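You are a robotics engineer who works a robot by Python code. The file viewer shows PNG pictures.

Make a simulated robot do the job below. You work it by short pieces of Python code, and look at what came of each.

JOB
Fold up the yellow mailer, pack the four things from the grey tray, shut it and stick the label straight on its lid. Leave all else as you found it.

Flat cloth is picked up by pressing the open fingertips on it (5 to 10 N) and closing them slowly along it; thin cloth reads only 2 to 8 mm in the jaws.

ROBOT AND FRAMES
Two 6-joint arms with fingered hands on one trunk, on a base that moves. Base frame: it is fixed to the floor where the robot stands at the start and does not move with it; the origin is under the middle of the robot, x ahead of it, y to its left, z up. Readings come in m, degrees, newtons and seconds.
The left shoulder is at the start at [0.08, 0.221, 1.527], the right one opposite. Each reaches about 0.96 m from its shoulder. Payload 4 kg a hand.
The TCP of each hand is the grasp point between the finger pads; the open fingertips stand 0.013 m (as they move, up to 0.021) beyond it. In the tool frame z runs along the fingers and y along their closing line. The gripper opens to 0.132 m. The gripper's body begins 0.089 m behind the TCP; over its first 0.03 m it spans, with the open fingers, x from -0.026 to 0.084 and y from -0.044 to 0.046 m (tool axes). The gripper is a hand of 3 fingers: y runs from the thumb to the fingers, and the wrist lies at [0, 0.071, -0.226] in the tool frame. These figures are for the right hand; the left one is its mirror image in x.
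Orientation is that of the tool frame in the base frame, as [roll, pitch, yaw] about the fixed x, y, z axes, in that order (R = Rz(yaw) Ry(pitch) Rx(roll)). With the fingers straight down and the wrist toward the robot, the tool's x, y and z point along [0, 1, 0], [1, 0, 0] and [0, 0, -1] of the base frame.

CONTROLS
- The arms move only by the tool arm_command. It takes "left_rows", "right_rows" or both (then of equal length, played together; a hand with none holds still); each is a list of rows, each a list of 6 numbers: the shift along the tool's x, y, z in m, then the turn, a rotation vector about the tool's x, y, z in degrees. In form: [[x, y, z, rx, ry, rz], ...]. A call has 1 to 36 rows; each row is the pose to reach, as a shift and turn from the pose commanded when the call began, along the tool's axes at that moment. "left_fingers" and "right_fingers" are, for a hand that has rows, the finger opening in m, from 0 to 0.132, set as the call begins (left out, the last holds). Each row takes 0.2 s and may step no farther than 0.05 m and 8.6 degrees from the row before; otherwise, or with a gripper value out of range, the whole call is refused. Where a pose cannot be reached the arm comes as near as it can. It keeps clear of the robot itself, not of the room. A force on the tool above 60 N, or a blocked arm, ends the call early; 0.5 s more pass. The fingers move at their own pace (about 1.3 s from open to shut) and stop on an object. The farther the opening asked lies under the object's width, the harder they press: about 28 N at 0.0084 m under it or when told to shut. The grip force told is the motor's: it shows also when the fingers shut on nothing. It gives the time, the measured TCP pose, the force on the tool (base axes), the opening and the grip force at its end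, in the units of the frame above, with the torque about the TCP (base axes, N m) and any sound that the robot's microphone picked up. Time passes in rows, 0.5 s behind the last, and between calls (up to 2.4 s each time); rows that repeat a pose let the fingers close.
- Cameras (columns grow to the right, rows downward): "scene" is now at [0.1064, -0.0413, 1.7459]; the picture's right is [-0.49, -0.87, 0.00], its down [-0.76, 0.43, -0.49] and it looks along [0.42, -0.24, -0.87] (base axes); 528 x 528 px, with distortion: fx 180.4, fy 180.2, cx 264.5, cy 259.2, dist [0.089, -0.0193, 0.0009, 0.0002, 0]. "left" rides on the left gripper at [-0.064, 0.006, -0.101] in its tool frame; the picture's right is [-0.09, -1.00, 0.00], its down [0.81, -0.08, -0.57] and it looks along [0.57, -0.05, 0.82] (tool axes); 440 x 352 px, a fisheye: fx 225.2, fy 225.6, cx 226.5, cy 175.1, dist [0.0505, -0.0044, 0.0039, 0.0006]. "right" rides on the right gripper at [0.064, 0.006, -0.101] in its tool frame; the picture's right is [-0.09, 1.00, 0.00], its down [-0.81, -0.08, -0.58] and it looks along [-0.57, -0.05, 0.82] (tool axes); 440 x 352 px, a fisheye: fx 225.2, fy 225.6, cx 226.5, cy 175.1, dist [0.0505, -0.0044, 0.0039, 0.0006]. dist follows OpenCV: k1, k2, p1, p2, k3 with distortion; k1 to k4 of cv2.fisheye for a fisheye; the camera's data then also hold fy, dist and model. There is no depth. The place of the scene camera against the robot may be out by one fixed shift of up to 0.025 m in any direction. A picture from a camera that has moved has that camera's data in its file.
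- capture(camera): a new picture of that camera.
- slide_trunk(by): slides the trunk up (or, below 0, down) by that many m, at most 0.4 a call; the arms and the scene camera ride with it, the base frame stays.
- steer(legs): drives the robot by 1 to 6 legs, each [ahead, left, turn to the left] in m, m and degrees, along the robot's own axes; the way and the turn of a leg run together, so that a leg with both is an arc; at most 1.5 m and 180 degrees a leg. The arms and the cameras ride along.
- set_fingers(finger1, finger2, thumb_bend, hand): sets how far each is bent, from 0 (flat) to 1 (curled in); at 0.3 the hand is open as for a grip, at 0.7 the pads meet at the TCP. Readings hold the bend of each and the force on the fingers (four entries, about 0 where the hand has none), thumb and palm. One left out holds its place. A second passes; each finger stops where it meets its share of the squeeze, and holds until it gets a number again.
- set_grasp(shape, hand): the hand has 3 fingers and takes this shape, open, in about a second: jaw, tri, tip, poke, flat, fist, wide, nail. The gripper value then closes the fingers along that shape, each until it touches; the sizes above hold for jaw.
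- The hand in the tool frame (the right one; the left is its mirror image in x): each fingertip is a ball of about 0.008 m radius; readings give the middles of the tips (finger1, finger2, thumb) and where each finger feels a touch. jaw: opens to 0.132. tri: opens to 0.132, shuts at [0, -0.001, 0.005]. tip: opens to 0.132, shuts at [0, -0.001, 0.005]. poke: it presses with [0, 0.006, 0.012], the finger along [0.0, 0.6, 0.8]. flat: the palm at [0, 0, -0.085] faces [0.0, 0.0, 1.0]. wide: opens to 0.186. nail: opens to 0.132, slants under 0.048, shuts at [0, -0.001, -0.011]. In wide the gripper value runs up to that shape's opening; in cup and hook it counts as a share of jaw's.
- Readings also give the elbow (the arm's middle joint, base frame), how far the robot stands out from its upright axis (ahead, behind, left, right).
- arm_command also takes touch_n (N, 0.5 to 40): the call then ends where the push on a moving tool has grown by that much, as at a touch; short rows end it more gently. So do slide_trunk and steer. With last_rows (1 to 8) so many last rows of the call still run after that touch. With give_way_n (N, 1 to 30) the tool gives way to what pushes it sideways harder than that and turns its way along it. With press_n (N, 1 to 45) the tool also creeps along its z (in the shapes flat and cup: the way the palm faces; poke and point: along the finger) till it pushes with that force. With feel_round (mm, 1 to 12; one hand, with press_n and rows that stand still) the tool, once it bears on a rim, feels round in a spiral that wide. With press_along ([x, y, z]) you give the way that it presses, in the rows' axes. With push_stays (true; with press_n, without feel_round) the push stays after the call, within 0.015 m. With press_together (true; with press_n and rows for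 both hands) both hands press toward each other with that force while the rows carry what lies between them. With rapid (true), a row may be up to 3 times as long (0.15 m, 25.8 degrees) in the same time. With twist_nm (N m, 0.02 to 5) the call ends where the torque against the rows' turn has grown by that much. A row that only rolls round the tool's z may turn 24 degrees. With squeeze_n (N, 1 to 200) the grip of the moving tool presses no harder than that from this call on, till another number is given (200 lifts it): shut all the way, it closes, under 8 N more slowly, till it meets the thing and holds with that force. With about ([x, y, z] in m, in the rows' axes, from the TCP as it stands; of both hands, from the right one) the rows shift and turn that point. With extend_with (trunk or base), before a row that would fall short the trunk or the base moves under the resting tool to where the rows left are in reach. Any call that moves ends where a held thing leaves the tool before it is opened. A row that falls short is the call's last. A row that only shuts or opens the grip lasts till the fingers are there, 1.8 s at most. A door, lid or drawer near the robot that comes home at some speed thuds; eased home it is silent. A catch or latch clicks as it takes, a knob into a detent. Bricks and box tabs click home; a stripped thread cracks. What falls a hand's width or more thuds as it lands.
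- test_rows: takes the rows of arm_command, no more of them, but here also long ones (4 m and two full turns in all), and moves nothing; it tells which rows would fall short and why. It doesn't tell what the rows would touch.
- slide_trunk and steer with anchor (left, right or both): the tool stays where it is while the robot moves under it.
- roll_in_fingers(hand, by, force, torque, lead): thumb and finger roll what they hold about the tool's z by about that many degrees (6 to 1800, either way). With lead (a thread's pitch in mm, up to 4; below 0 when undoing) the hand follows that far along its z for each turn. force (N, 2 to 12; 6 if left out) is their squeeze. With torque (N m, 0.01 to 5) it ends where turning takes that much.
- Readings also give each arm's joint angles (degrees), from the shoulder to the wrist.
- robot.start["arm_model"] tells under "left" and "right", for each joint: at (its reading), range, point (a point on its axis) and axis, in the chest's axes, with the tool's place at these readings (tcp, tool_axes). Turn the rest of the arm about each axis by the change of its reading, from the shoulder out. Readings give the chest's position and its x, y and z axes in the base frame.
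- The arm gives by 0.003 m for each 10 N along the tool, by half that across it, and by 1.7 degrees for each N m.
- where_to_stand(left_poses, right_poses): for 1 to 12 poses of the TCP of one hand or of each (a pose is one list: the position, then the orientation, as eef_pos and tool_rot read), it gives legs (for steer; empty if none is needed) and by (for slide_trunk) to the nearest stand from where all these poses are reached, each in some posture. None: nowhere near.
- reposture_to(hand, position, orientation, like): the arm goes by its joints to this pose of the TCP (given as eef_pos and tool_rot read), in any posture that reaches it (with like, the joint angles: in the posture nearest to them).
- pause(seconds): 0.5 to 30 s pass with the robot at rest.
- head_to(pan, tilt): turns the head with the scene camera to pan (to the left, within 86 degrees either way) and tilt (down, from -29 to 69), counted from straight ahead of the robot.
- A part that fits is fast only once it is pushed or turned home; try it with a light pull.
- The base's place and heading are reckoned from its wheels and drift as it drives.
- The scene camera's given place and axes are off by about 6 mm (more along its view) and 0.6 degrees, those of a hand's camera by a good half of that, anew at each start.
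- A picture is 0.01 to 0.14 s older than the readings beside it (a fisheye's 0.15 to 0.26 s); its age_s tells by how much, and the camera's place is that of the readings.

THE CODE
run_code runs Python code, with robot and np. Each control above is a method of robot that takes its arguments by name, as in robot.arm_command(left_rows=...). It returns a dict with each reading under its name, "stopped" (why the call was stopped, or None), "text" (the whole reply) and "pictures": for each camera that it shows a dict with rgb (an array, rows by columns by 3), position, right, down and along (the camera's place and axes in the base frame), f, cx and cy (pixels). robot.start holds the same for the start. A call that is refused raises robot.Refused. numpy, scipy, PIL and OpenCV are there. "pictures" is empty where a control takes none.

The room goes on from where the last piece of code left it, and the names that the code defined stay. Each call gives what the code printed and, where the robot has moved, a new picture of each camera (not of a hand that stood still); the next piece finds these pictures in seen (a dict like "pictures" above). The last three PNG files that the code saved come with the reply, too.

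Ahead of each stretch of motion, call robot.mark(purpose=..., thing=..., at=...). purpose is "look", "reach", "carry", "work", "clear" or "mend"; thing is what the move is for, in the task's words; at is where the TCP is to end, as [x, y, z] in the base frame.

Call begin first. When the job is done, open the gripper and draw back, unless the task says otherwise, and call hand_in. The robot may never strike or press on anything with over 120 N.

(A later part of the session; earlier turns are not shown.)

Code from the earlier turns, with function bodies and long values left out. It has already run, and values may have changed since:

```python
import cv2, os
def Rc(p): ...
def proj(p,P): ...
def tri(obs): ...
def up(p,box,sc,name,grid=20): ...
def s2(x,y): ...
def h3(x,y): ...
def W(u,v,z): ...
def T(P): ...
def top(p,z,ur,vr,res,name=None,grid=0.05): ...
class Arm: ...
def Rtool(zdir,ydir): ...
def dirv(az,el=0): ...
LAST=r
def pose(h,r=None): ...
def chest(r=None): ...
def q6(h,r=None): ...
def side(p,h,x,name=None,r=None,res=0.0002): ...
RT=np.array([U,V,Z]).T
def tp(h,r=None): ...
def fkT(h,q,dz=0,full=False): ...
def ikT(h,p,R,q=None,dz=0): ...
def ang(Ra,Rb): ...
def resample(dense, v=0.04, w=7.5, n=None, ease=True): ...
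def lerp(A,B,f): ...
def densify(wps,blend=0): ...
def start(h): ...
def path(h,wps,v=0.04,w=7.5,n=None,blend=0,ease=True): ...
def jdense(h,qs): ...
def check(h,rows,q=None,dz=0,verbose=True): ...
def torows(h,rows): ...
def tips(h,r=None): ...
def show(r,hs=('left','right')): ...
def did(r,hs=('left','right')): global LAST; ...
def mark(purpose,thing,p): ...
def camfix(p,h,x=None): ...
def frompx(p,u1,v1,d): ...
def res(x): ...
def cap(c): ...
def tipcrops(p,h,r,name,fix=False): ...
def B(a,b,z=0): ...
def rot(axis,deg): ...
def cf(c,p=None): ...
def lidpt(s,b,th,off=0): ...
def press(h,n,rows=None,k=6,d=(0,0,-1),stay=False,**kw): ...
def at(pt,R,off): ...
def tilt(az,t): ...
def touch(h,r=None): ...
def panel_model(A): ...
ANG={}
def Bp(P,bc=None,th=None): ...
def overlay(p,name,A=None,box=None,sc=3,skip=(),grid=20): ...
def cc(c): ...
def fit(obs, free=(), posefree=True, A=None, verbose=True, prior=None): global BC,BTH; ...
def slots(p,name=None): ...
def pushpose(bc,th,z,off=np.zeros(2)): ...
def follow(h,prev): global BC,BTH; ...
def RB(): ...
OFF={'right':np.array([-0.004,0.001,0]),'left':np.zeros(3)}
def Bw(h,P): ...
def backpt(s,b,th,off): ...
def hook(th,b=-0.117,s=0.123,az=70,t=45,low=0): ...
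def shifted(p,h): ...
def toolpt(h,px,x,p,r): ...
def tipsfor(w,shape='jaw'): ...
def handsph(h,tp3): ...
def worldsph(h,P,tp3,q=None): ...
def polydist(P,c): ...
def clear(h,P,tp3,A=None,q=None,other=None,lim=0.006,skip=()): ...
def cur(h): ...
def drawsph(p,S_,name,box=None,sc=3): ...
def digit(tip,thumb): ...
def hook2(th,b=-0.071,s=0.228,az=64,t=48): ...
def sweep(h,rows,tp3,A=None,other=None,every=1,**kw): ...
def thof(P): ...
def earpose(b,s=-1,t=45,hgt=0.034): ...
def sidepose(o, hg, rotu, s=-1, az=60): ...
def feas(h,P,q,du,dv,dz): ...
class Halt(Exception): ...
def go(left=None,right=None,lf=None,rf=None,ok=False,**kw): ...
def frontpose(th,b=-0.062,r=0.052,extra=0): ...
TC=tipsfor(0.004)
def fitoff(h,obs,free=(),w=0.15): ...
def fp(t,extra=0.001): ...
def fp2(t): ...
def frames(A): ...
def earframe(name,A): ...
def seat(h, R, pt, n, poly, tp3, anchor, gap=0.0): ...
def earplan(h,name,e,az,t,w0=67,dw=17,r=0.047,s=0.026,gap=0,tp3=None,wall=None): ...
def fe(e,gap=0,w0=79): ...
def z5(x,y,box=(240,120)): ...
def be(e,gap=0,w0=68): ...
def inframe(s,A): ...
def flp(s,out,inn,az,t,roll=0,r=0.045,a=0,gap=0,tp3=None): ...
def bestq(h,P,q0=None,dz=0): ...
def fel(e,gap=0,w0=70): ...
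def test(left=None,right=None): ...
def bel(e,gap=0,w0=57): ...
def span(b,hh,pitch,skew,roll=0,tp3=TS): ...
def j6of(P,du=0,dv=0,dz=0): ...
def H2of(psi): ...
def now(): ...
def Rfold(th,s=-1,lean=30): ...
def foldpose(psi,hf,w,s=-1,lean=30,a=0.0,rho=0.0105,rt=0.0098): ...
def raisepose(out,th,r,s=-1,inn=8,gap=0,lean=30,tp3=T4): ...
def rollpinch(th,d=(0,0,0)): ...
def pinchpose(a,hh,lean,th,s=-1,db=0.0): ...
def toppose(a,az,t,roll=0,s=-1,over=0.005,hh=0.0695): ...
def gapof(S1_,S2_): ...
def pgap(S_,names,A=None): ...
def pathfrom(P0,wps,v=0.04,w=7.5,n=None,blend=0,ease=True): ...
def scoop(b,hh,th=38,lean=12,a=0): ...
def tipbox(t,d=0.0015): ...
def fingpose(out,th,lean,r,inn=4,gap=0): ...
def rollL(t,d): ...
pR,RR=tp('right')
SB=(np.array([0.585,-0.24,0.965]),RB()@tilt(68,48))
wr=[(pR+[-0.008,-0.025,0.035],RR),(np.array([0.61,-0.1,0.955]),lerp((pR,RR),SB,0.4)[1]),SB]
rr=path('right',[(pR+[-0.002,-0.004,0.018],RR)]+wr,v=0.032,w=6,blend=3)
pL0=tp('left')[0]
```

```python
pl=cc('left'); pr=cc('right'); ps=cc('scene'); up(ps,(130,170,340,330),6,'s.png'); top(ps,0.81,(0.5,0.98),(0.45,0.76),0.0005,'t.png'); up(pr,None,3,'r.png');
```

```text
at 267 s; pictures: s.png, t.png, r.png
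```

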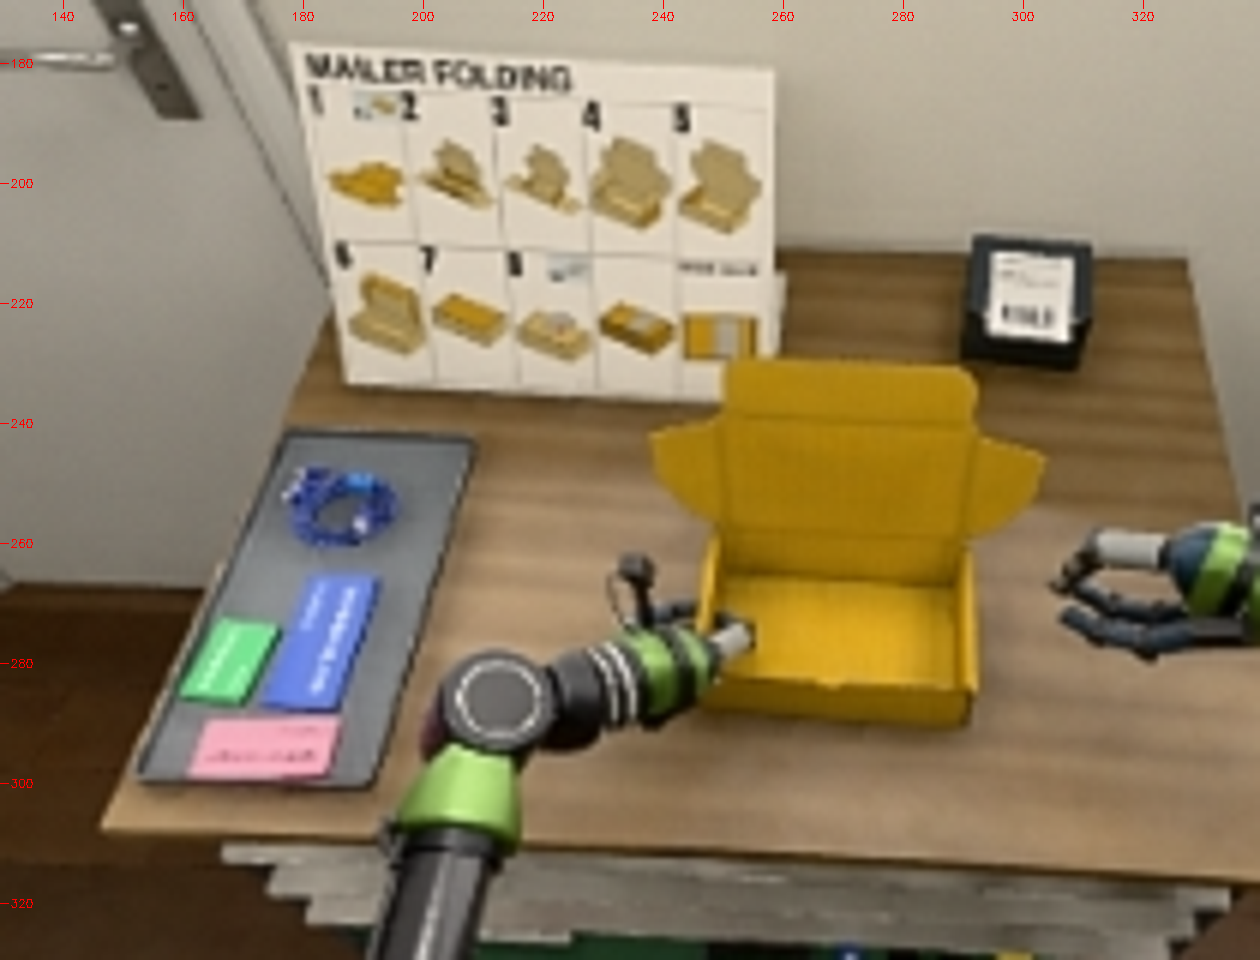

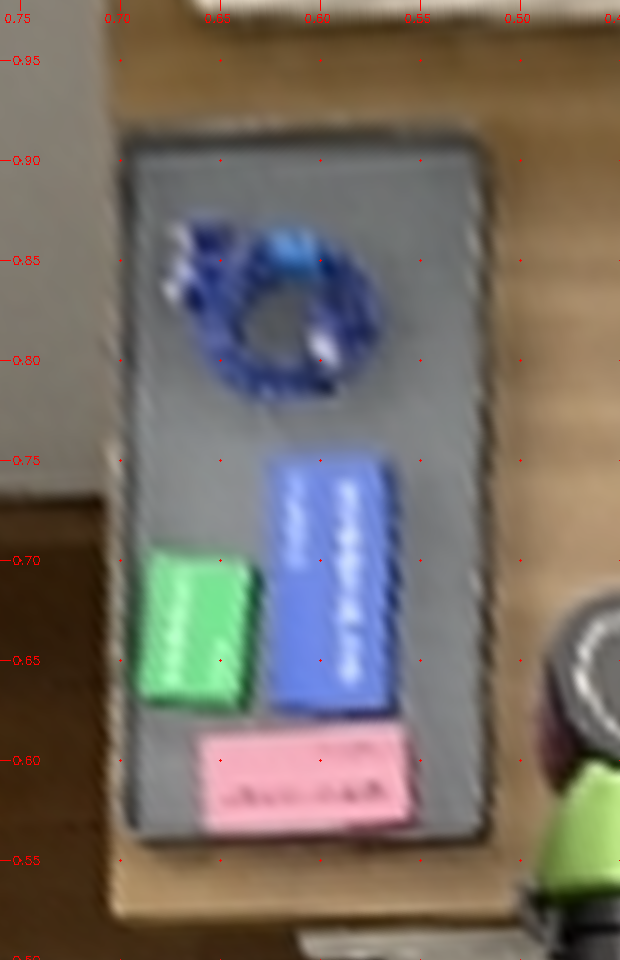

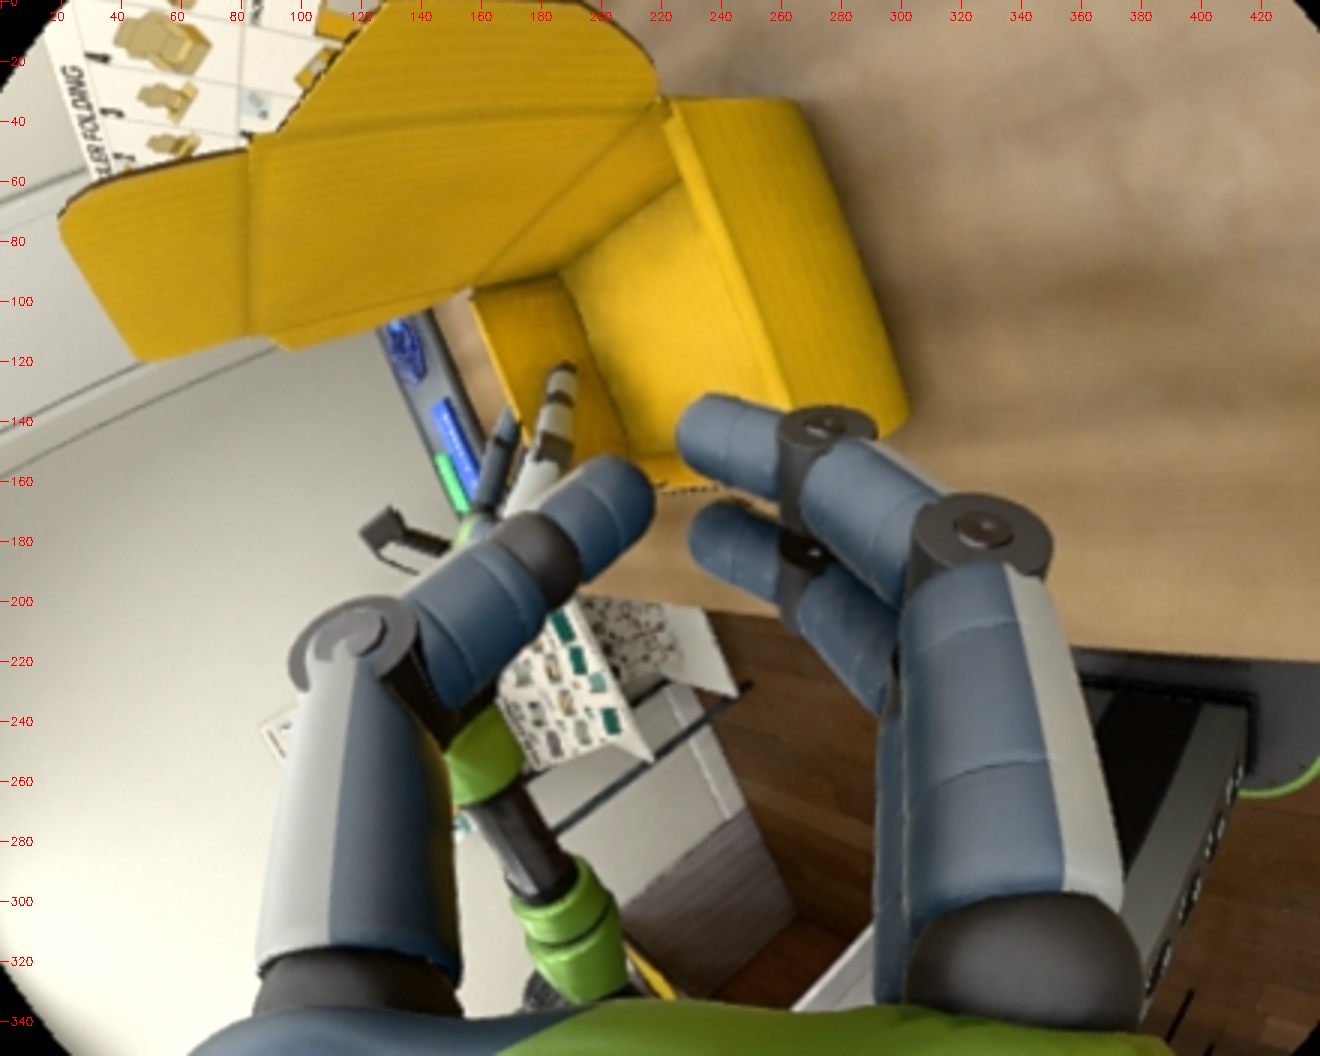

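```python
BC=np.array([0.688,0.153]); BTH=np.radians(-2); OFF['left']=np.zeros(3); OFF['right']=np.zeros(3)
ANG.update(back=83,front=89)
overlay(pl,'l.png'); overlay(pr,'r.png')
```

```text
at 267 s; pictures: l.png, r.png
```

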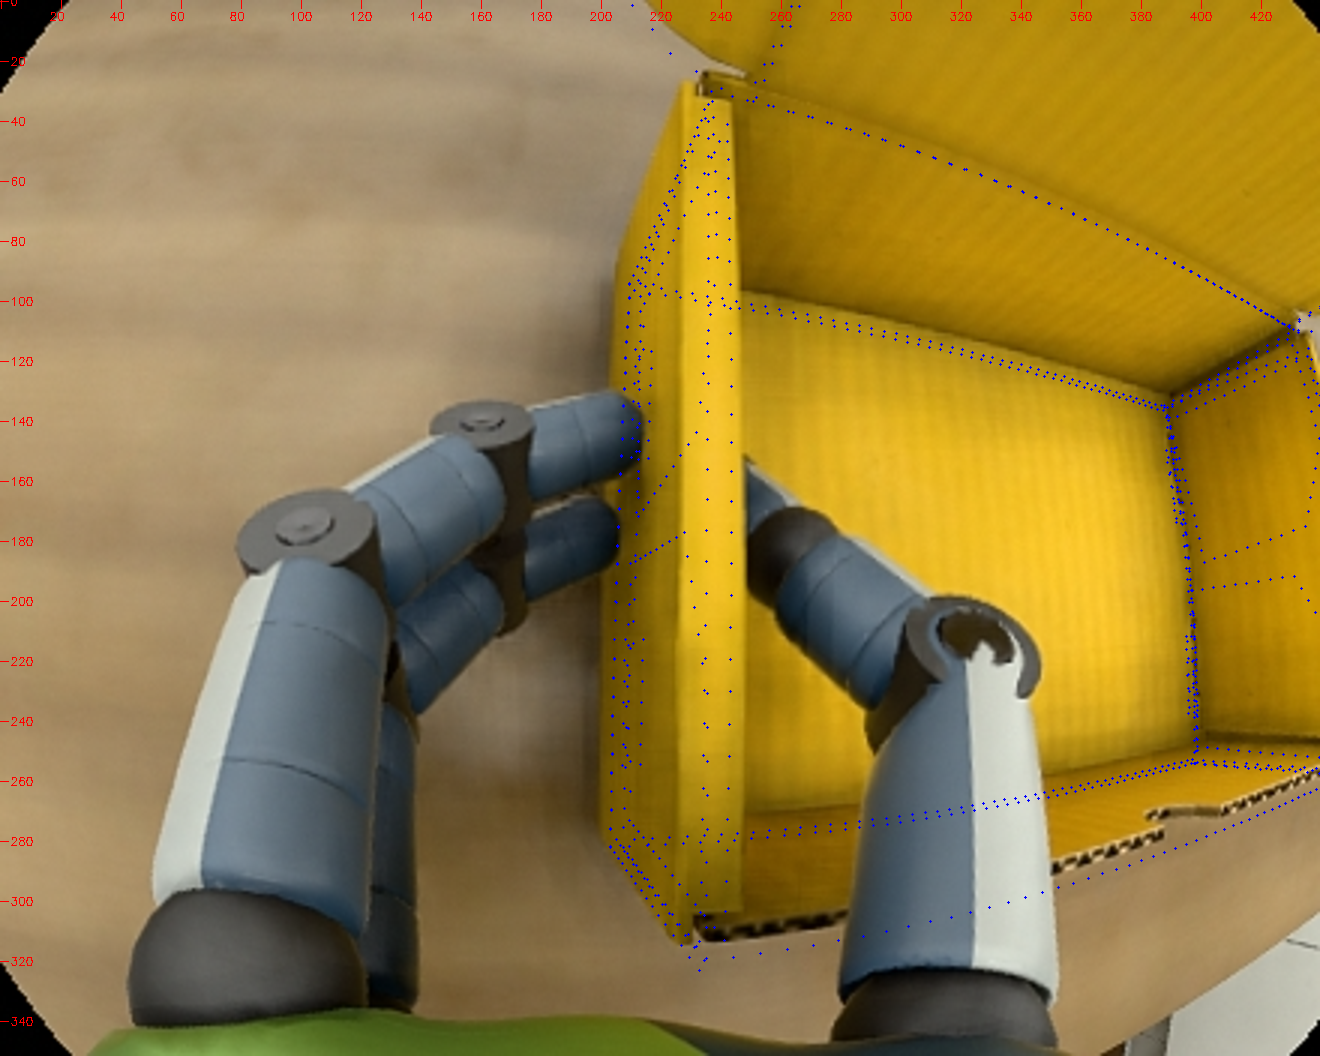

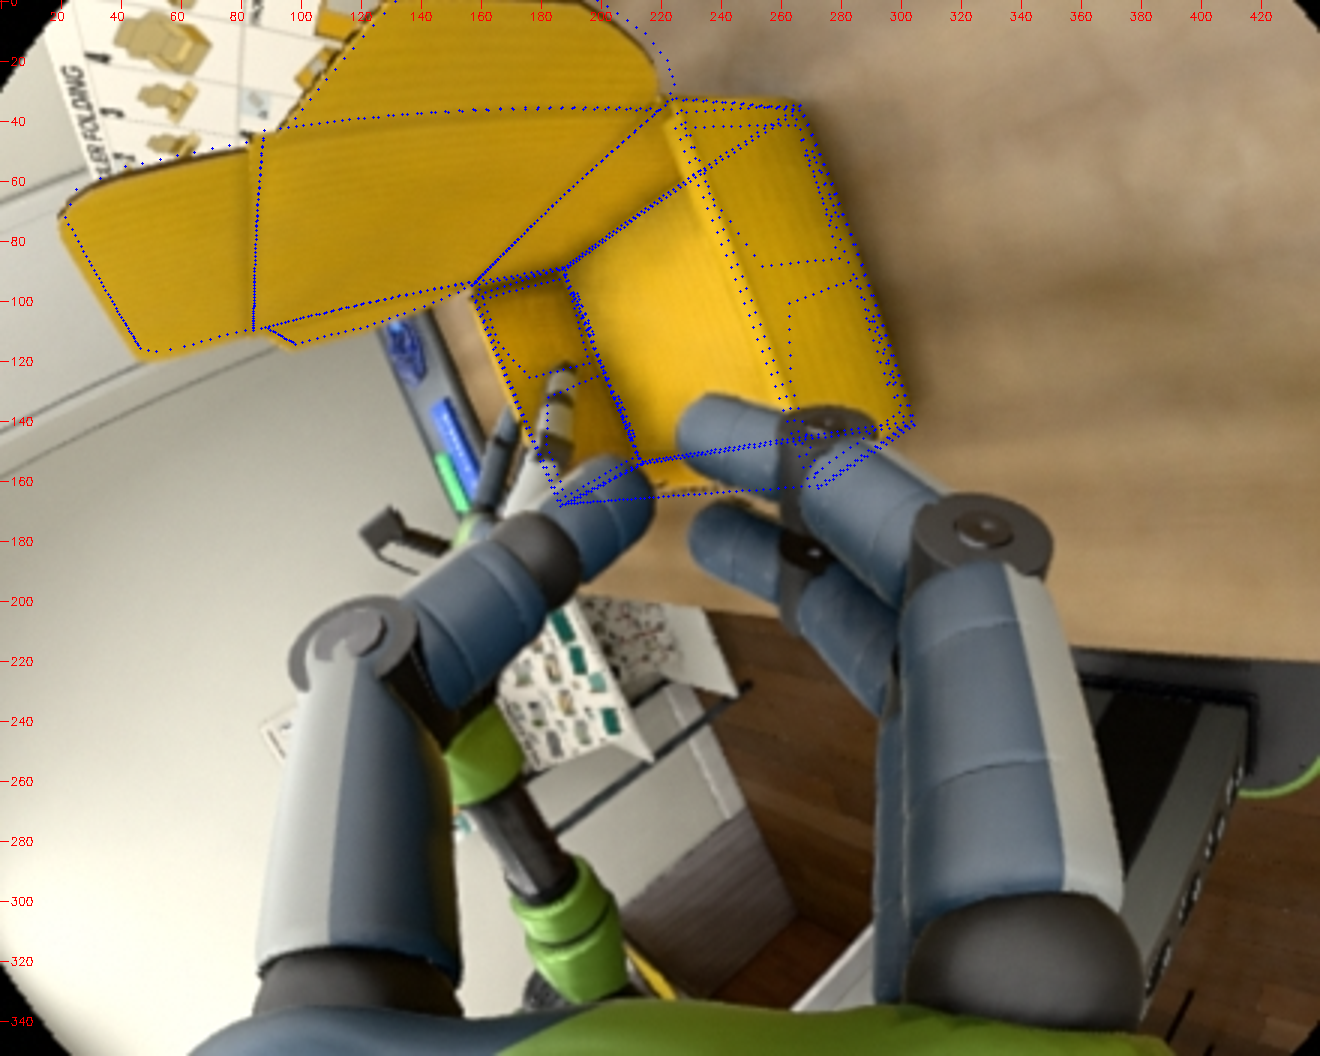

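```python
fit([(pl,'outL',1,h3(692,83)),(pl,'outL',2,h3(682,944)),(pl,'outL',3,h3(603,835)),(pl,'back',3,h3(705,73)),(pl,'back',1,h3(1176,398)),(pr,'outR',0,h3(796,101)),(pr,'outR',3,h3(908,420)),(pr,'flap',5,h3(142,361))],('back',))
def Rv(yaw,lean=0,leanaz=None):
    R=Rtool([0,0,-1],dirv(yaw)); 
    if lean: R=rot(dirv((yaw+90 if leanaz is None else leanaz)+90),lean)@R
    return R
print(Rv(90,20)[:,2])
HV=(np.array([0.59,0.598,0.885]),Rv(92,0)); pL,RL=tp('left')
UP=(pL+[-0.006,0,0.068],lerp((pL,RL),HV,0.15)[1])
rlA=path('left',[(pL+[0,0,0.02],RL),UP],v=0.02); 
for P in rlA: print(clear('left',P,tipsfor(0.032),lim=0.005))
rlB=pathfrom(UP,[(UP[0]+[-0.015,0.08,0.02],lerp((pL,RL),HV,0.35)[1]),(HV[0]+[0.005,-0.06,0.03],lerp((pL,RL),HV,0.95)[1]),HV],v=0.036,w=6,blend=4); print(len(rlB))
for P in rlB[:6]: print(clear('left',P,tipsfor(0.1),lim=0.005))
test(left=rlA+rlB); check('left',rlA+rlB);
```

```text
BC [0.6919 0.155 ] th -2.22 {'back': 84.9, 'lid': 0, 'wingR': 0, 'flap': 0, 'front': 89, 'fearR': 90, 'bearR': 90, 'outR': 90, 'inR': 180, 'fearL': 90, 'bearL': 90, 'outL': 90, 'inL': 180} res [ 2.1  1.3  0.1 -0.2 -0.9 -1.8 -0.9  2.6 -5.6  1.3 -0.6 -0.3 -0.1 -0.6  0.  -1.1]
[ 0.342  -0.     -0.9397]
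{}
{}
{}
{}
{}
12
{}
{}
{}
{}
{}
{}
left hand would fall short: row 13, 14, 15, 16, 17 (row 13: joint 5 at its end (1 is at the shoulder); short by 0.029 m and 4.0 degrees; the last pose is in reach with the trunk moved by 0.1 m; with extend_with the robot looks for a place from which the rows are in reach)
left fingertips at the last pose, as now bent (base frame): [[0.772, 0.369, 0.883], [0.75, 0.379, 0.882], [0.753, 0.352, 0.882]]
left rows 17 err 0.0869 margin 0 jump 8 q end [  41.   16.   94.   41. -115.   74.]
at 267 s; pictures: scene
```

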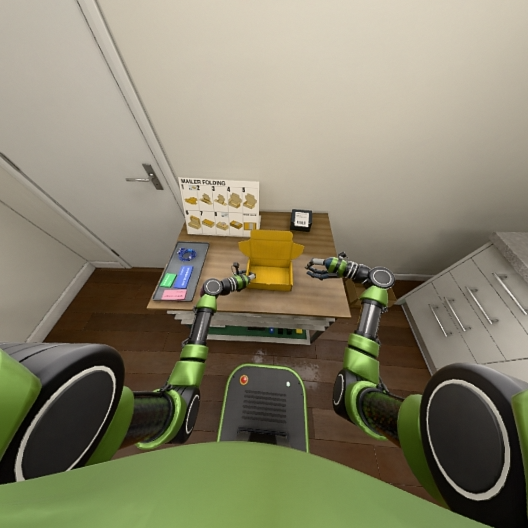

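```python
def jq(h,P,dz=0,du=0,dv=0,q0=None):
    q0=q6(h) if q0 is None else q0
    S_=ikT(h,P[0]-[du,dv,0],P[1],'all',dz); S_=[s[0] if isinstance(s,tuple) else s for s in S_]
    S_=[q for q in S_ if q[4]<0 and abs(q[0])<90]
    return None if not S_ else min(S_,key=lambda q:np.abs(q-q0).sum()).round()
for nm,p,yaw in (('pink',(0.578,0.598,0.82),92),('pinkup',(0.578,0.598,0.88),92),('blue',(0.673,0.585,0.82),180),('green',(0.652,0.653,0.82),178),('coil',(0.81,0.608,0.82),150),('coil',(0.81,0.608,0.82),180),('box',(0.69,0.155,0.82),88),('boxup',(0.69,0.155,0.9),88)):
    for lean in (0,12):
        print(nm,yaw,lean,[jq('left',(np.array(p),Rv(yaw,lean)),dz) for dz in (0,0.05,0.1)])
```

```text
pink 92 0 [None, array([  41.,   13.,   78.,   34., -113.,   60.]), array([  41.,   14.,   67.,   32., -106.,   55.])]
pink 92 12 [None, array([  45.,    7.,   85.,   38., -109.,   52.]), array([  45.,    8.,   75.,   37., -102.,   46.])]
pinkup 92 0 [None, None, array([  41.,   13.,   80.,   34., -115.,   61.])]
pinkup 92 12 [None, None, array([  45.,    7.,   86.,   39., -110.,   53.])]
blue 180 0 [array([ 30.,   9.,  92.,  20., -65., 149.]), array([ 30.,   9.,  83.,  21., -57., 146.]), array([ 30.,  10.,  73.,  24., -49., 141.])]
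blue 180 12 [array([ 25.,   6.,  95.,   7., -59., 152.]), array([ 25.,   6.,  86.,   7., -51., 150.]), array([ 25.,   7.,  76.,   9., -42., 149.])]
green 178 0 [array([ 39.,  12.,  87.,  26., -69., 138.]), array([ 39.,  12.,  79.,  28., -61., 133.]), array([ 39.,  14.,  68.,  31., -53., 128.])]
green 178 12 [array([ 34.,   8.,  92.,  15., -61., 138.]), array([ 34.,   8.,  84.,  17., -53., 135.]), array([ 35.,   9.,  74.,  19., -45., 132.])]
coil 150 0 [array([ 29.,  37.,  48.,  36., -66., 114.]), array([ 29.,  42.,  30.,  41., -55., 105.]), None]
coil 150 12 [array([ 26.,  29.,  62.,  29., -60., 114.]), array([ 26.,  31.,  50.,  33., -51., 107.]), array([ 26.,  37.,  29.,  41., -40.,  96.])]
coil 180 0 [array([ 26.,  32.,  58.,  19., -53., 150.]), array([ 26.,  34.,  45.,  22., -44., 145.]), array([ 26.,  48.,  10.,  38., -25., 126.])]
coil 180 12 [array([ 21.,  28.,  62.,   5., -49., 154.]), array([ 21.,  30.,  51.,   6., -40., 153.]), array([ 21.,  36.,  31.,   8., -26., 150.])]
box 88 0 [array([-16.,  18.,  78.,  38., -85., 106.]), array([-16.,  19.,  69.,  39., -79., 101.]), array([-16.,  21.,  57.,  41., -71.,  94.])]
box 88 12 [array([-17.,  11.,  87.,  36., -77., 101.]), array([-17.,  11.,  79.,  37., -70.,  96.]), array([-17.,  13.,  68.,  39., -63.,  90.])]
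boxup 88 0 [array([-16.,  20.,  89.,  38., -95., 114.]), array([-16.,  19.,  83.,  38., -89., 109.]), array([-16.,  18.,  75.,  39., -83., 104.])]
boxup 88 12 [array([-17.,  13.,  98.,  34., -88., 109.]), array([-17.,  11.,  92.,  35., -81., 104.]), array([-17.,  11.,  84.,  36., -74.,  99.])]
at 267 s; pictures: none, as the robot has not moved
```

```python
import inspect
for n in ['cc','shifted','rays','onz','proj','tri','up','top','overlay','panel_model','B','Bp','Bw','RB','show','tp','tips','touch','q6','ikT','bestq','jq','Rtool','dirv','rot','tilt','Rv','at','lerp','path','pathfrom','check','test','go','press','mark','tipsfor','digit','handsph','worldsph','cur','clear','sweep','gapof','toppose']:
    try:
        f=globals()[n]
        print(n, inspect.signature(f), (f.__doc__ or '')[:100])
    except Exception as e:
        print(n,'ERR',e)
ps=cc('scene'); pl=cc('left'); pr=cc('right')
from PIL import Image
Image.fromarray(ps['rgb']).resize((1056,1056),Image.LANCZOS).save('s.png')
Image.fromarray(pl['rgb']).resize((880,704),Image.LANCZOS).save('l.png')
Image.fromarray(pr['rgb']).resize((880,704),Image.LANCZOS).save('r.png')
print(LAST['text'])
```

```text
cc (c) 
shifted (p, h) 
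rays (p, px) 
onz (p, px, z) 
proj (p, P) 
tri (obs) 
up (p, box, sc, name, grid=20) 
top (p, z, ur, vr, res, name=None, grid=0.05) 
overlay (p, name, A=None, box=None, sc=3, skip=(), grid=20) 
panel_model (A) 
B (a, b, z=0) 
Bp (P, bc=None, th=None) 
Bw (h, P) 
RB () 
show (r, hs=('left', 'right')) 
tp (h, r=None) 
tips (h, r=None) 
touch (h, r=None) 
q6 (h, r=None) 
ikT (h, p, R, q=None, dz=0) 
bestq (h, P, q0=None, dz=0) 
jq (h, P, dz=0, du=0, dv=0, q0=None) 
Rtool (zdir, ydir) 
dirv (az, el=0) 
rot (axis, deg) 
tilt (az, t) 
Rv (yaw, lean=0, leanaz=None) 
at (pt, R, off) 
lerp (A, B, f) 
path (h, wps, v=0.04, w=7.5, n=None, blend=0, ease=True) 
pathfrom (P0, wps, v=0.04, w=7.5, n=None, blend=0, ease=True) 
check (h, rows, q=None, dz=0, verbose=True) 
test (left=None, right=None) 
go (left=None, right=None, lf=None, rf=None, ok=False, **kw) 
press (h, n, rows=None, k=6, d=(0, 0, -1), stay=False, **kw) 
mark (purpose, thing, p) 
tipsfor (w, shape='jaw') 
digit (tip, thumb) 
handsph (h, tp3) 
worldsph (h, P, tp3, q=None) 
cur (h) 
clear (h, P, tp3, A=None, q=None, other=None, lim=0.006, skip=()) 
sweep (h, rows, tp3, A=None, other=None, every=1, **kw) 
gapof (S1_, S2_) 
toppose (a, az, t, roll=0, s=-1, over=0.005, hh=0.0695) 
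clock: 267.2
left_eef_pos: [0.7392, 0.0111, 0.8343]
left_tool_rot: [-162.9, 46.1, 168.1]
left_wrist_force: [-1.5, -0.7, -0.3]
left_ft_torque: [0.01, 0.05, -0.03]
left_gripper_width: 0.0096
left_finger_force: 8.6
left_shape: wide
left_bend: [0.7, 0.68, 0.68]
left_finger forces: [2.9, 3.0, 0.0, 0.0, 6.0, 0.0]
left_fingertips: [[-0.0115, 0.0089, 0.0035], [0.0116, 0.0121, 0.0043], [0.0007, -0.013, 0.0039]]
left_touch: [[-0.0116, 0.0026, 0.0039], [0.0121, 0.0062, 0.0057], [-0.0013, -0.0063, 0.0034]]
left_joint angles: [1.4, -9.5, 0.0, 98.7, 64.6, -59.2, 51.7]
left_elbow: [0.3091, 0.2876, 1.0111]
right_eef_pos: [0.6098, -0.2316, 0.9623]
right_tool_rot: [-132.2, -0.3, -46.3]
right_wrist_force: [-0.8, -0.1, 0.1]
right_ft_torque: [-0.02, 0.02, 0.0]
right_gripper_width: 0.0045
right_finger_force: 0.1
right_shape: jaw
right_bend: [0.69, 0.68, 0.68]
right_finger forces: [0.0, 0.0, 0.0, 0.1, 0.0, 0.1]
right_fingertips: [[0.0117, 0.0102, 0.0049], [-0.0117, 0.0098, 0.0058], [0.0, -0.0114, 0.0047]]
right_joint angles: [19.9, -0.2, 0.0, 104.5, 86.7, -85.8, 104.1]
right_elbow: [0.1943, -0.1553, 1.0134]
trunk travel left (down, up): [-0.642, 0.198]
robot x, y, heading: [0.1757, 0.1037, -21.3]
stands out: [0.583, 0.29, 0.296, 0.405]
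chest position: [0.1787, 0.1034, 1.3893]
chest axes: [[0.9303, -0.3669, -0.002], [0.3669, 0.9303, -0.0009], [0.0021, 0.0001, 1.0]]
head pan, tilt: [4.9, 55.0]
at 267 s; pictures: s.png, l.png, r.png
```

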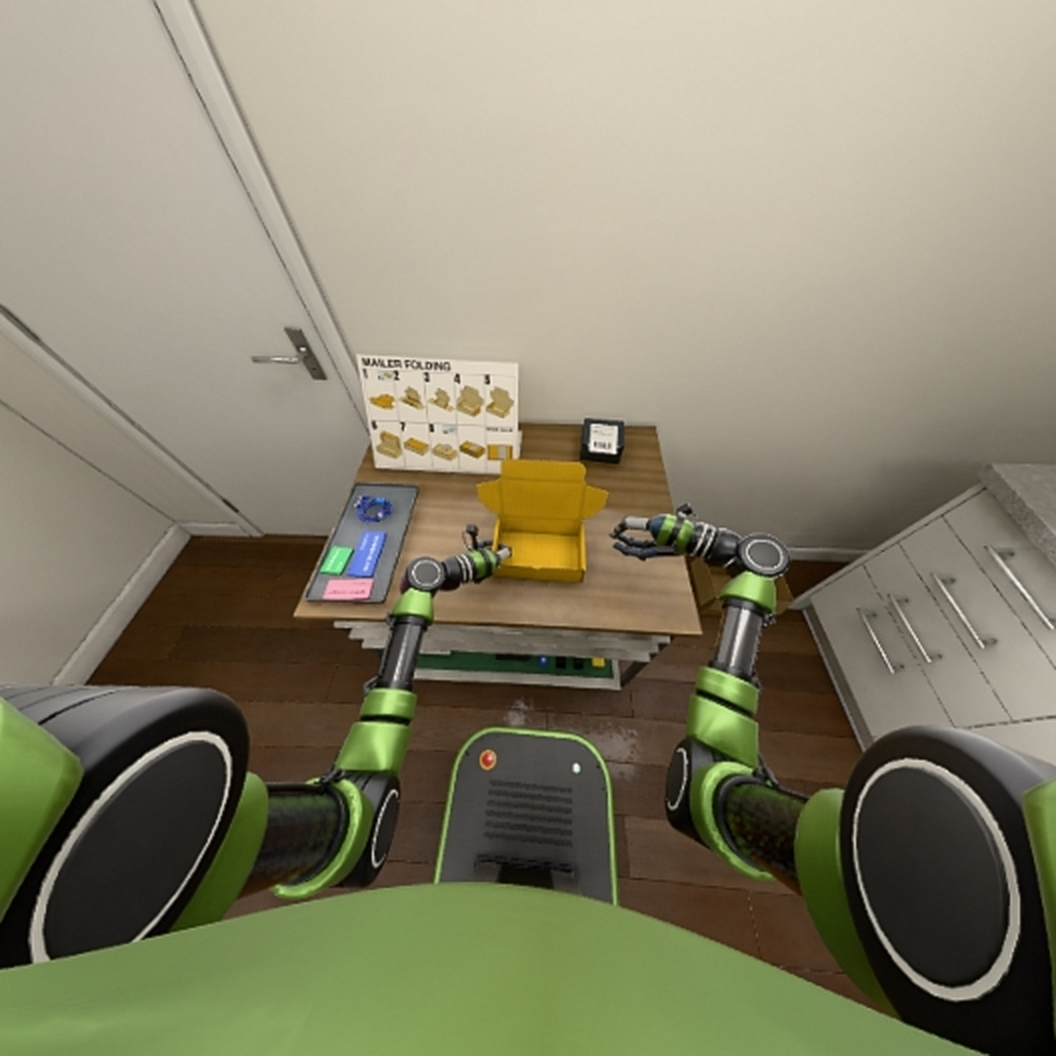

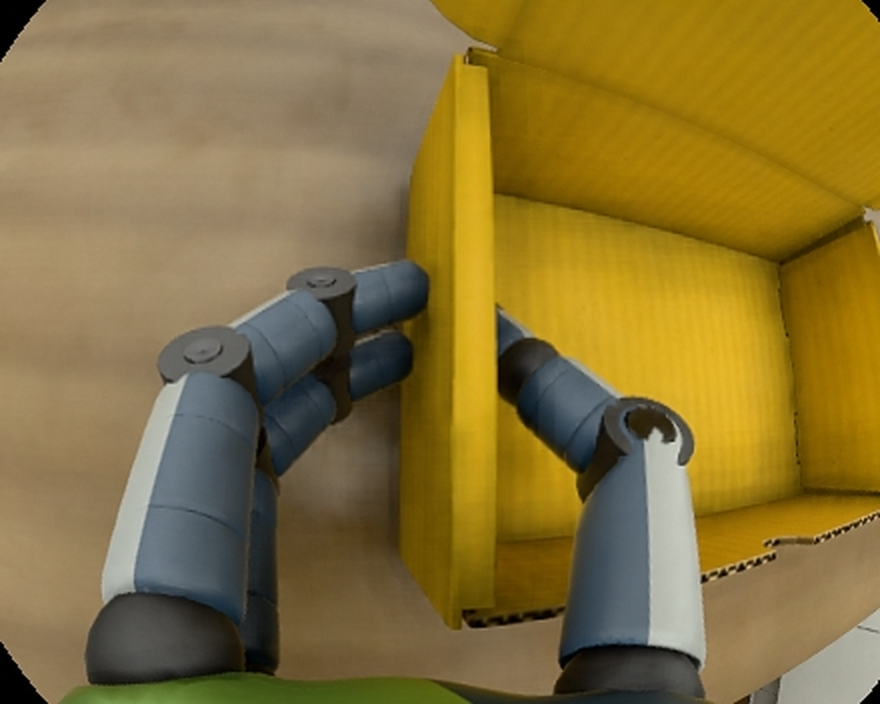

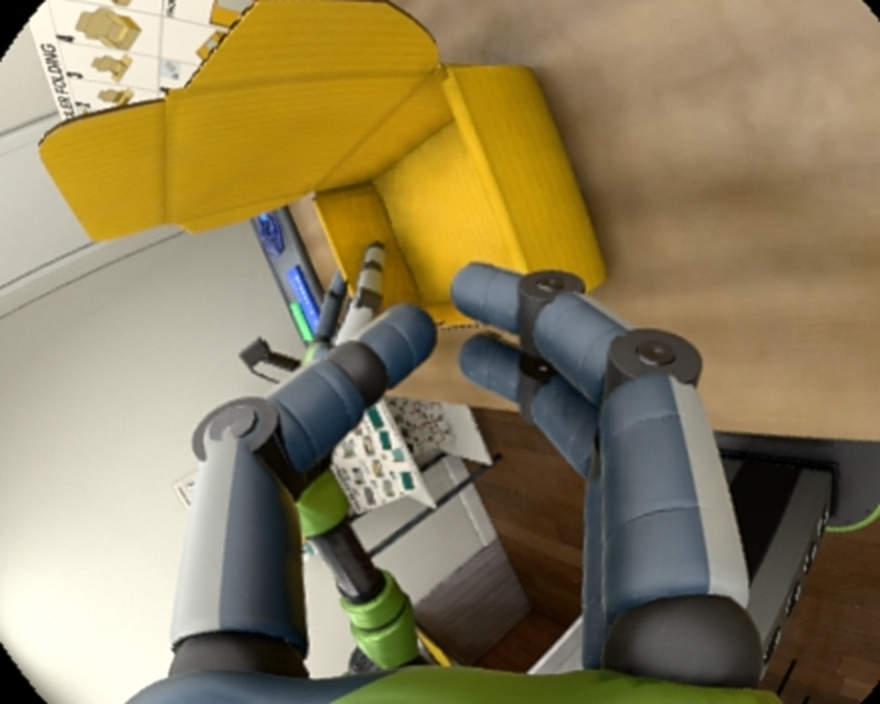

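```python
up(ps,(170,170,270,245),10,'card.png',grid=0) if False else None
Image.fromarray(ps['rgb']).crop((170,170,270,245)).resize((1200,900),Image.LANCZOS).save('card.png')
Image.fromarray(ps['rgb']).crop((145,235,225,310)).resize((960,900),Image.LANCZOS).save('tray.png')
print(tp('left')); print(tp('right'))
print(rlA if 'rlA' in globals() else None)
```

```text
(array([0.6922, 0.2596, 0.8343]), array([[-0.687 ,  0.0802,  0.7222],
       [-0.0941,  0.9757, -0.1979],
       [-0.7206, -0.2039, -0.6627]]))
(array([ 0.6522, -0.0125,  0.9623]), array([[ 0.8941, -0.2973,  0.3348],
       [-0.4478, -0.6024,  0.6608],
       [ 0.0052, -0.7408, -0.6717]]))
[(array([0.6922, 0.2596, 0.8428]), array([[-0.687 ,  0.0802,  0.7222],
       [-0.0941,  0.9757, -0.1979],
       [-0.7206, -0.2039, -0.6627]])), (array([0.6915, 0.2596, 0.8599]), array([[-0.6972,  0.0769,  0.7127],
       [-0.0917,  0.9765, -0.1951],
       [-0.711 , -0.2014, -0.6738]])), (array([0.6894, 0.2596, 0.8769]), array([[-0.7273,  0.067 ,  0.683 ],
       [-0.0848,  0.9788, -0.1863],
       [-0.681 , -0.1935, -0.7062]])), (array([0.6873, 0.2596, 0.8938]), array([[-0.7561,  0.0575,  0.6519],
       [-0.0783,  0.981 , -0.1773],
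       [-0.6498, -0.1851, -0.7373]])), (array([0.6862, 0.2596, 0.9023]), array([[-0.77  ,  0.0529,  0.6359],
       [-0.0752,  0.9821, -0.1727],
       [-0.6336, -0.1808, -0.7522]]))]
at 267 s; pictures: card.png, tray.png
```

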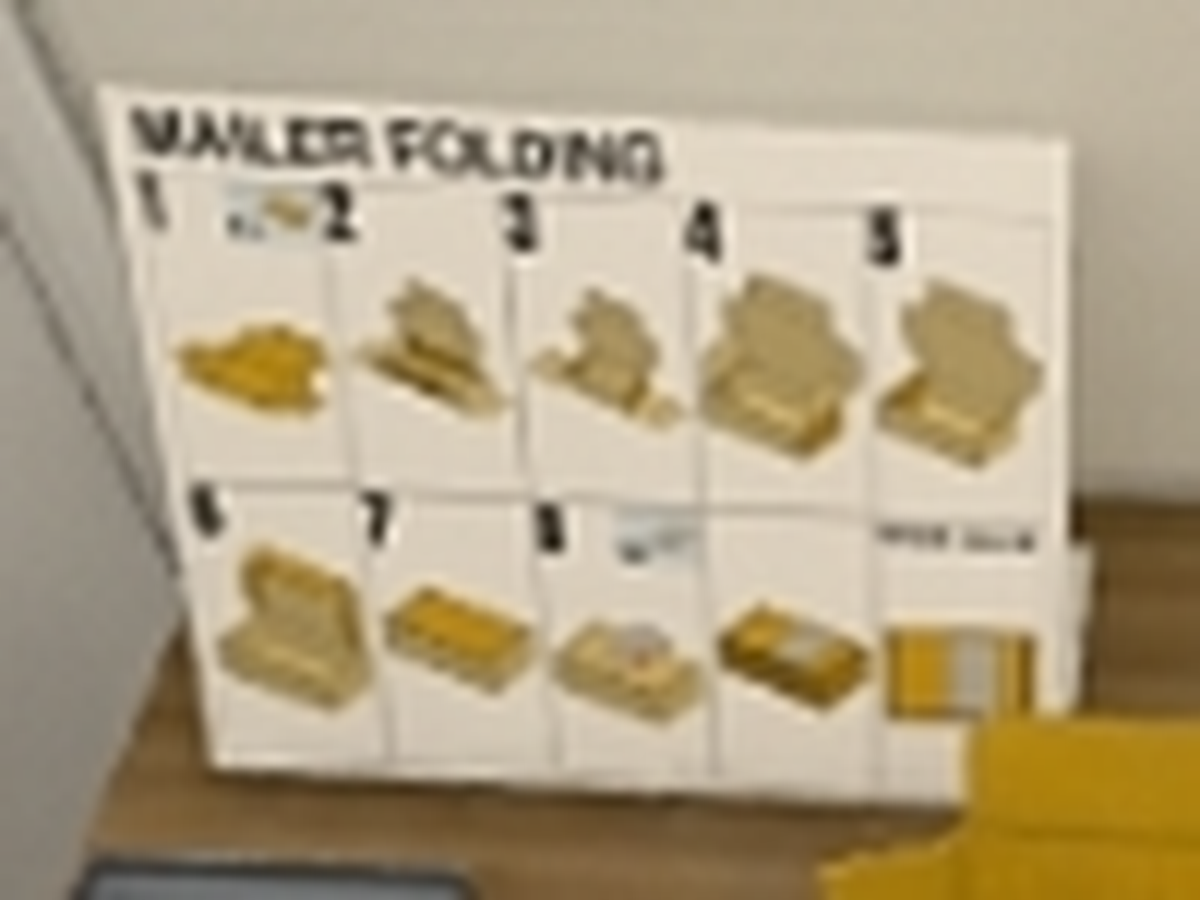

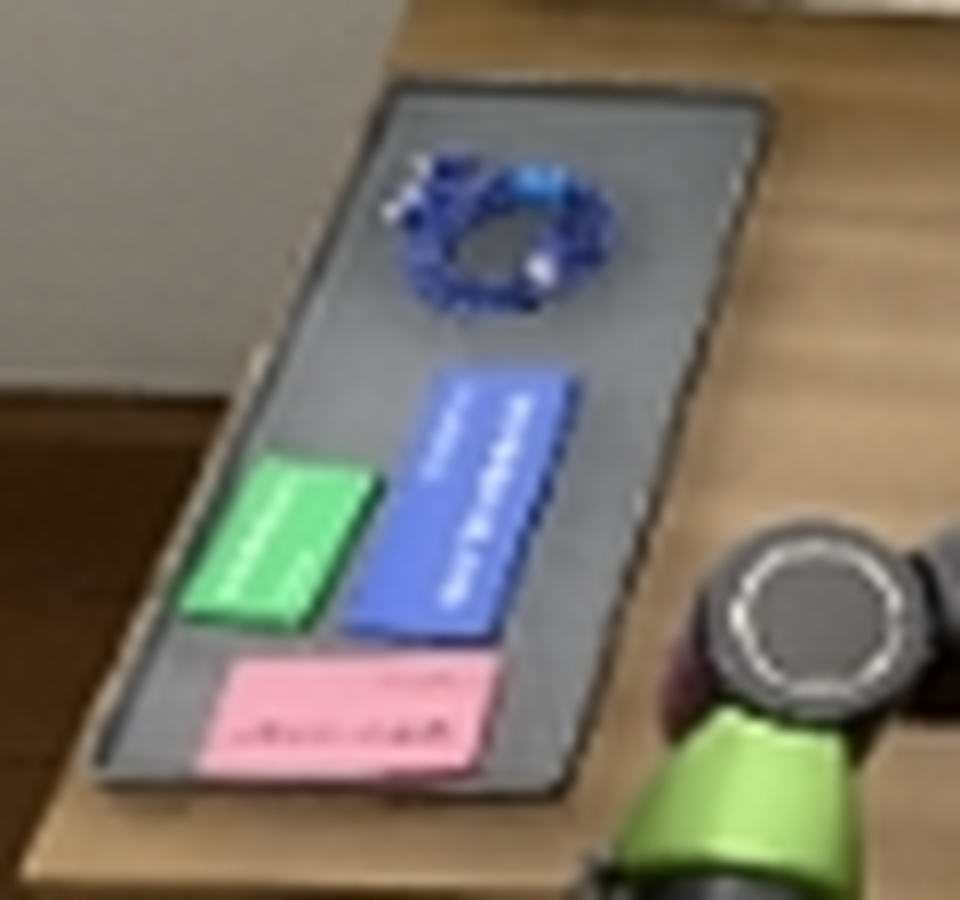

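```python
P0=tp('left')
for dz in (0.0,0.01,0.02,0.04,0.06,0.08,0.1):
    print(dz, clear('left',(P0[0]+[0,0,dz],P0[1]),tipsfor(0.032)))
```

```text
0.0 {}
0.01 {}
0.02 {}
0.04 {}
0.06 {}
0.08 {}
0.1 {}
at 267 s; pictures: none, as the robot has not moved
```

```python
P0=tp('left')
mark('clear','yellow mailer',P0[0]+[0,0,0.1])
go(left=[P0]*2,lf=0.032)
did(robot.slide_trunk(by=0.1))
print(LAST['chest position'],LAST['trunk travel left (down, up)'])
```

```text
t 269.4 stopped: None
  > left joints allow a turn about the tool's z of: [270.0, -60.0]
  left p [0.6922 0.2602 0.8342] z [ 0.72 -0.2  -0.66] y [ 0.08  0.98 -0.2 ] F [-0.  -0.5 -0.4] w 0.0313 ff [0.1, 0.0, 0.0, 0.1, 0.1, 0.0] q [  2. -10.  99.  65. -59.  52.]
     tips [[0.7053, 0.2841, 0.8348], [0.6889, 0.2813, 0.8168], [0.6934, 0.2351, 0.8367]]
t 271.3 stopped: None
  left p [0.6926 0.259  0.9354] z [ 0.72 -0.2  -0.66] y [ 0.08  0.98 -0.2 ] F [-0.2 -0.1  0.4] w 0.0313 ff [0.0, 0.0, 0.0, 0.0, 0.0, 0.1] q [  2. -10.  99.  65. -59.  52.]
     tips [[0.7057, 0.283, 0.936], [0.6893, 0.2802, 0.918], [0.6938, 0.2339, 0.9379]]
  right p [ 0.6509 -0.0146  1.0625] z [ 0.33  0.66 -0.67] y [-0.3  -0.6  -0.74] F [-0.1 -0.7 -0.6] w 0.0045 ff [0.0, 0.1, 0.0, 0.1, 0.0, 0.1] q [ 20.  -0. 104.  87. -86. 104.]
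     tips [[0.66, -0.0228, 1.0517], [0.6395, -0.0115, 1.0513], [0.6559, -0.0047, 1.0678]]
[0.1763, 0.104, 1.4887] [-0.742, 0.098]
at 271 s; pictures: scene, right, left
```

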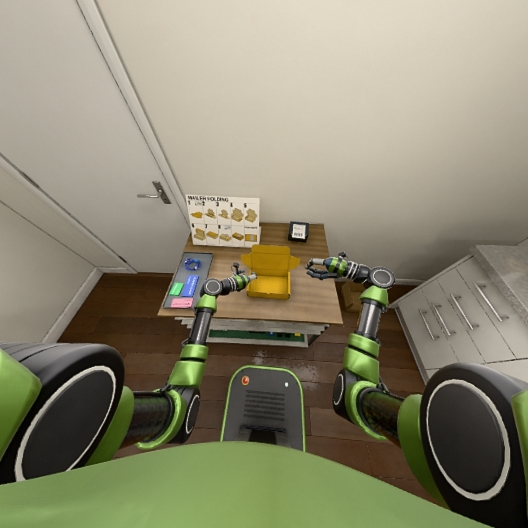

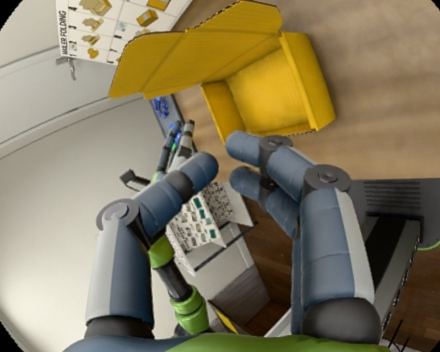

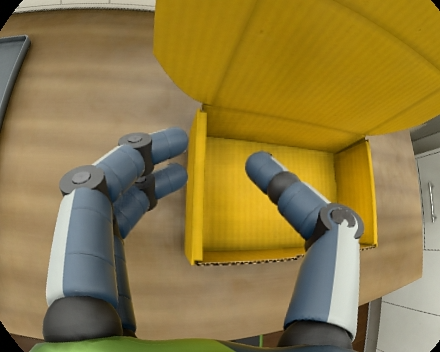

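```python
pl=cc('left'); ps1=cc('scene')
Pn=tp('left')
# camera pose relative to tool (from the current picture)
def camrel(p,P):
    Rw=RT@P[1]; pw=RT@P[0]
    return Rw.T@(p['position']-pw), Rw.T@np.array(p['right']), Rw.T@np.array(p['down']), Rw.T@np.array(p['along'])
CR={'left':camrel(pl,Pn),'right':camrel(cc('right'),tp('right'))}
PT={'left':pl,'right':cc('right')}
def fakecam(h,P):
    q=dict(PT[h]); Rw=RT@P[1]; c=CR[h]
    q['position']=RT@P[0]+Rw@c[0]; q['right']=Rw@c[1]; q['down']=Rw@c[2]; q['along']=Rw@c[3]; return q
def boxpts(c,L,Wd,yaw,z0,hh):
    R=rot([0,0,1],yaw); P=np.array([[L/2,Wd/2,0],[L/2,-Wd/2,0],[-L/2,-Wd/2,0],[-L/2,Wd/2,0]])@R.T+[c[0],c[1],z0]
    return np.vstack([P,P+[0,0,hh]])
ITEMS={'pink':((0.578,0.598),0.102,0.05,92,0.802,0.015),'blue':((0.673,0.585),0.128,0.058,0,0.802,0.015),'green':((0.652,0.653),0.075,0.052,0,0.802,0.015),'coil':((0.81,0.608),0.095,0.095,0,0.802,0.015)}
def drawbox(im,p,P,sc=1,off=(0,0),col=(255,0,0)):
    for i,j in [(0,1),(1,2),(2,3),(3,0),(4,5),(5,6),(6,7),(7,4),(0,4),(1,5),(2,6),(3,7)]:
        Q=np.linspace(P[i],P[j],max(2,int(np.linalg.norm(P[i]-P[j])/0.004)))@RT.T
        for e in proj(p,Q):
            if np.abs(e).max()<3000: cv2.circle(im,(int((e[0]-off[0]+.5)*sc),int((e[1]-off[1]+.5)*sc)),1,col,-1)
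def preview(h,P,w,extra=None):
    p=fakecam(h,P); im=np.full((352,440,3),255,np.uint8)
    for k,v in (extra or ITEMS).items(): drawbox(im,p,boxpts(*v))
    n,c,r=worldsph(h,P,tipsfor(w))
    for nm,cc_,rr in zip(n,c,r):
        if nm[:2] in('f1','f2','th'):
            e=proj(p,RT@cc_)[0]; d=np.linalg.norm(RT@cc_-p['position']); cv2.circle(im,(int(e[0]),int(e[1])),int(225*rr/d),(90,110,140),-1)
    return im
cands=[((0.60,0.47,0.885),Rv(86,-30,0) ),((0.60,0.50,0.885),Rv(88,-30,0)),((0.59,0.54,0.885),Rv(90,-24,0)),((0.578,0.598,0.87),Rv(92,-12,0))]
print(Rv(90,12,0)[:,2],Rv(90,-12,0)[:,2],Rv(90,12)[:,2])
ims=[]
for p_,R_ in cands:
    P=(np.array(p_),R_); print(p_,R_[:,2].round(2),jq('left',P)); ims.append(preview('left',P,0.12))
Image.fromarray(np.vstack([np.hstack(ims[:2]),np.hstack(ims[2:])])).save('pv.png')
```

```text
[-0.2079  0.     -0.9781] [ 0.2079 -0.     -0.9781] [ 0.2079 -0.     -0.9781]
(0.6, 0.47, 0.885) [ 0.5  -0.   -0.87] [ 33.  -9. 101.  47. -93.  46.]
(0.6, 0.5, 0.885) [ 0.5  -0.   -0.87] [ 38.  -7.  98.  47. -96.  44.]
(0.59, 0.54, 0.885) [ 0.41 -0.   -0.91] [  42.   -2.   95.   45. -102.   47.]
(0.578, 0.598, 0.87) [ 0.21 -0.   -0.98] [  45.    7.   84.   39. -109.   51.]
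at 271 s; pictures: pv.png
```

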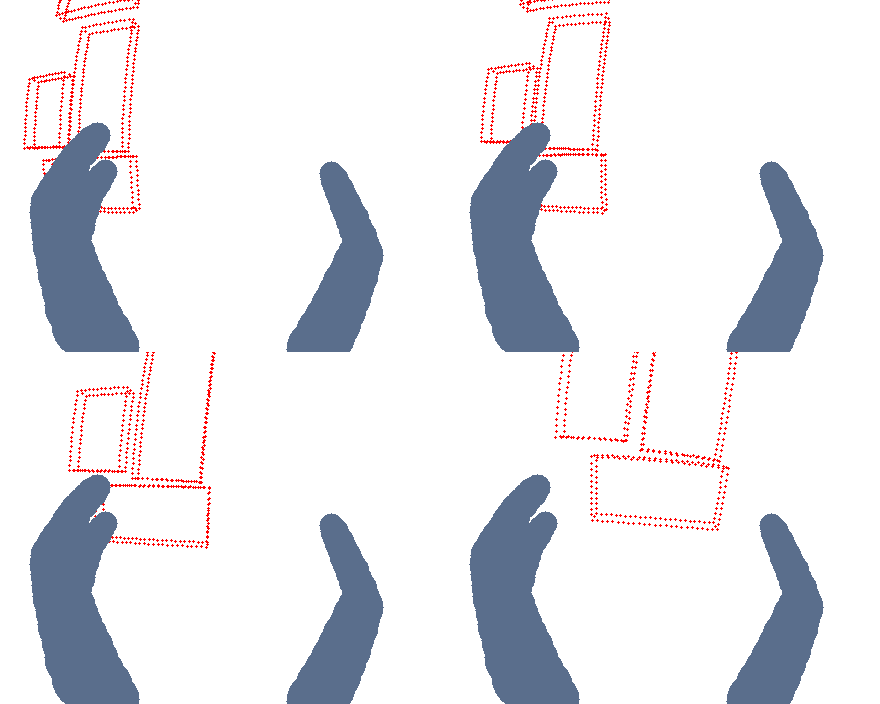

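```python
PA=(np.array([0.628,0.455,0.905]),Rv(86,-36,0))
Image.fromarray(preview('left',PA,0.124)).save('pv.png')
rl=path('left',[PA],v=0.045)
Q=sweep('left',rl,tipsfor(0.124)); test(left=rl)
mark('reach','pink pack in the grey tray',[0.578,0.598,0.81])
go(left=rl,lf=0.124,squeeze_n=8)
```

```text
left rows 6 err 0.0000 margin 27 jump 6 q end [ 30.  -9. 102.  49. -88.  45.]
every row is in reach
left fingertips at the last pose, as now bent (base frame): [[0.765, 0.235, 0.909], [0.748, 0.243, 0.895], [0.737, 0.194, 0.901]]
t 273.2 stopped: None
  > left joints allow a turn about the tool's z of: [230.0, -100.0]
  left p [0.6273 0.4532 0.9045] z [ 0.59 -0.   -0.81] y [0.06 1.   0.04] F [-1.1  0.  -0.2] w 0.1244 ff [0.0, 0.1, 0.0, 0.0, 0.1, 0.0] q [ 30. -10. 102.  50. -88.  45.]
     tips [[0.644, 0.5215, 0.9106], [0.6257, 0.5242, 0.8949], [0.6255, 0.3826, 0.8992]]
at 273 s; pictures: scene, left, pv.png
```

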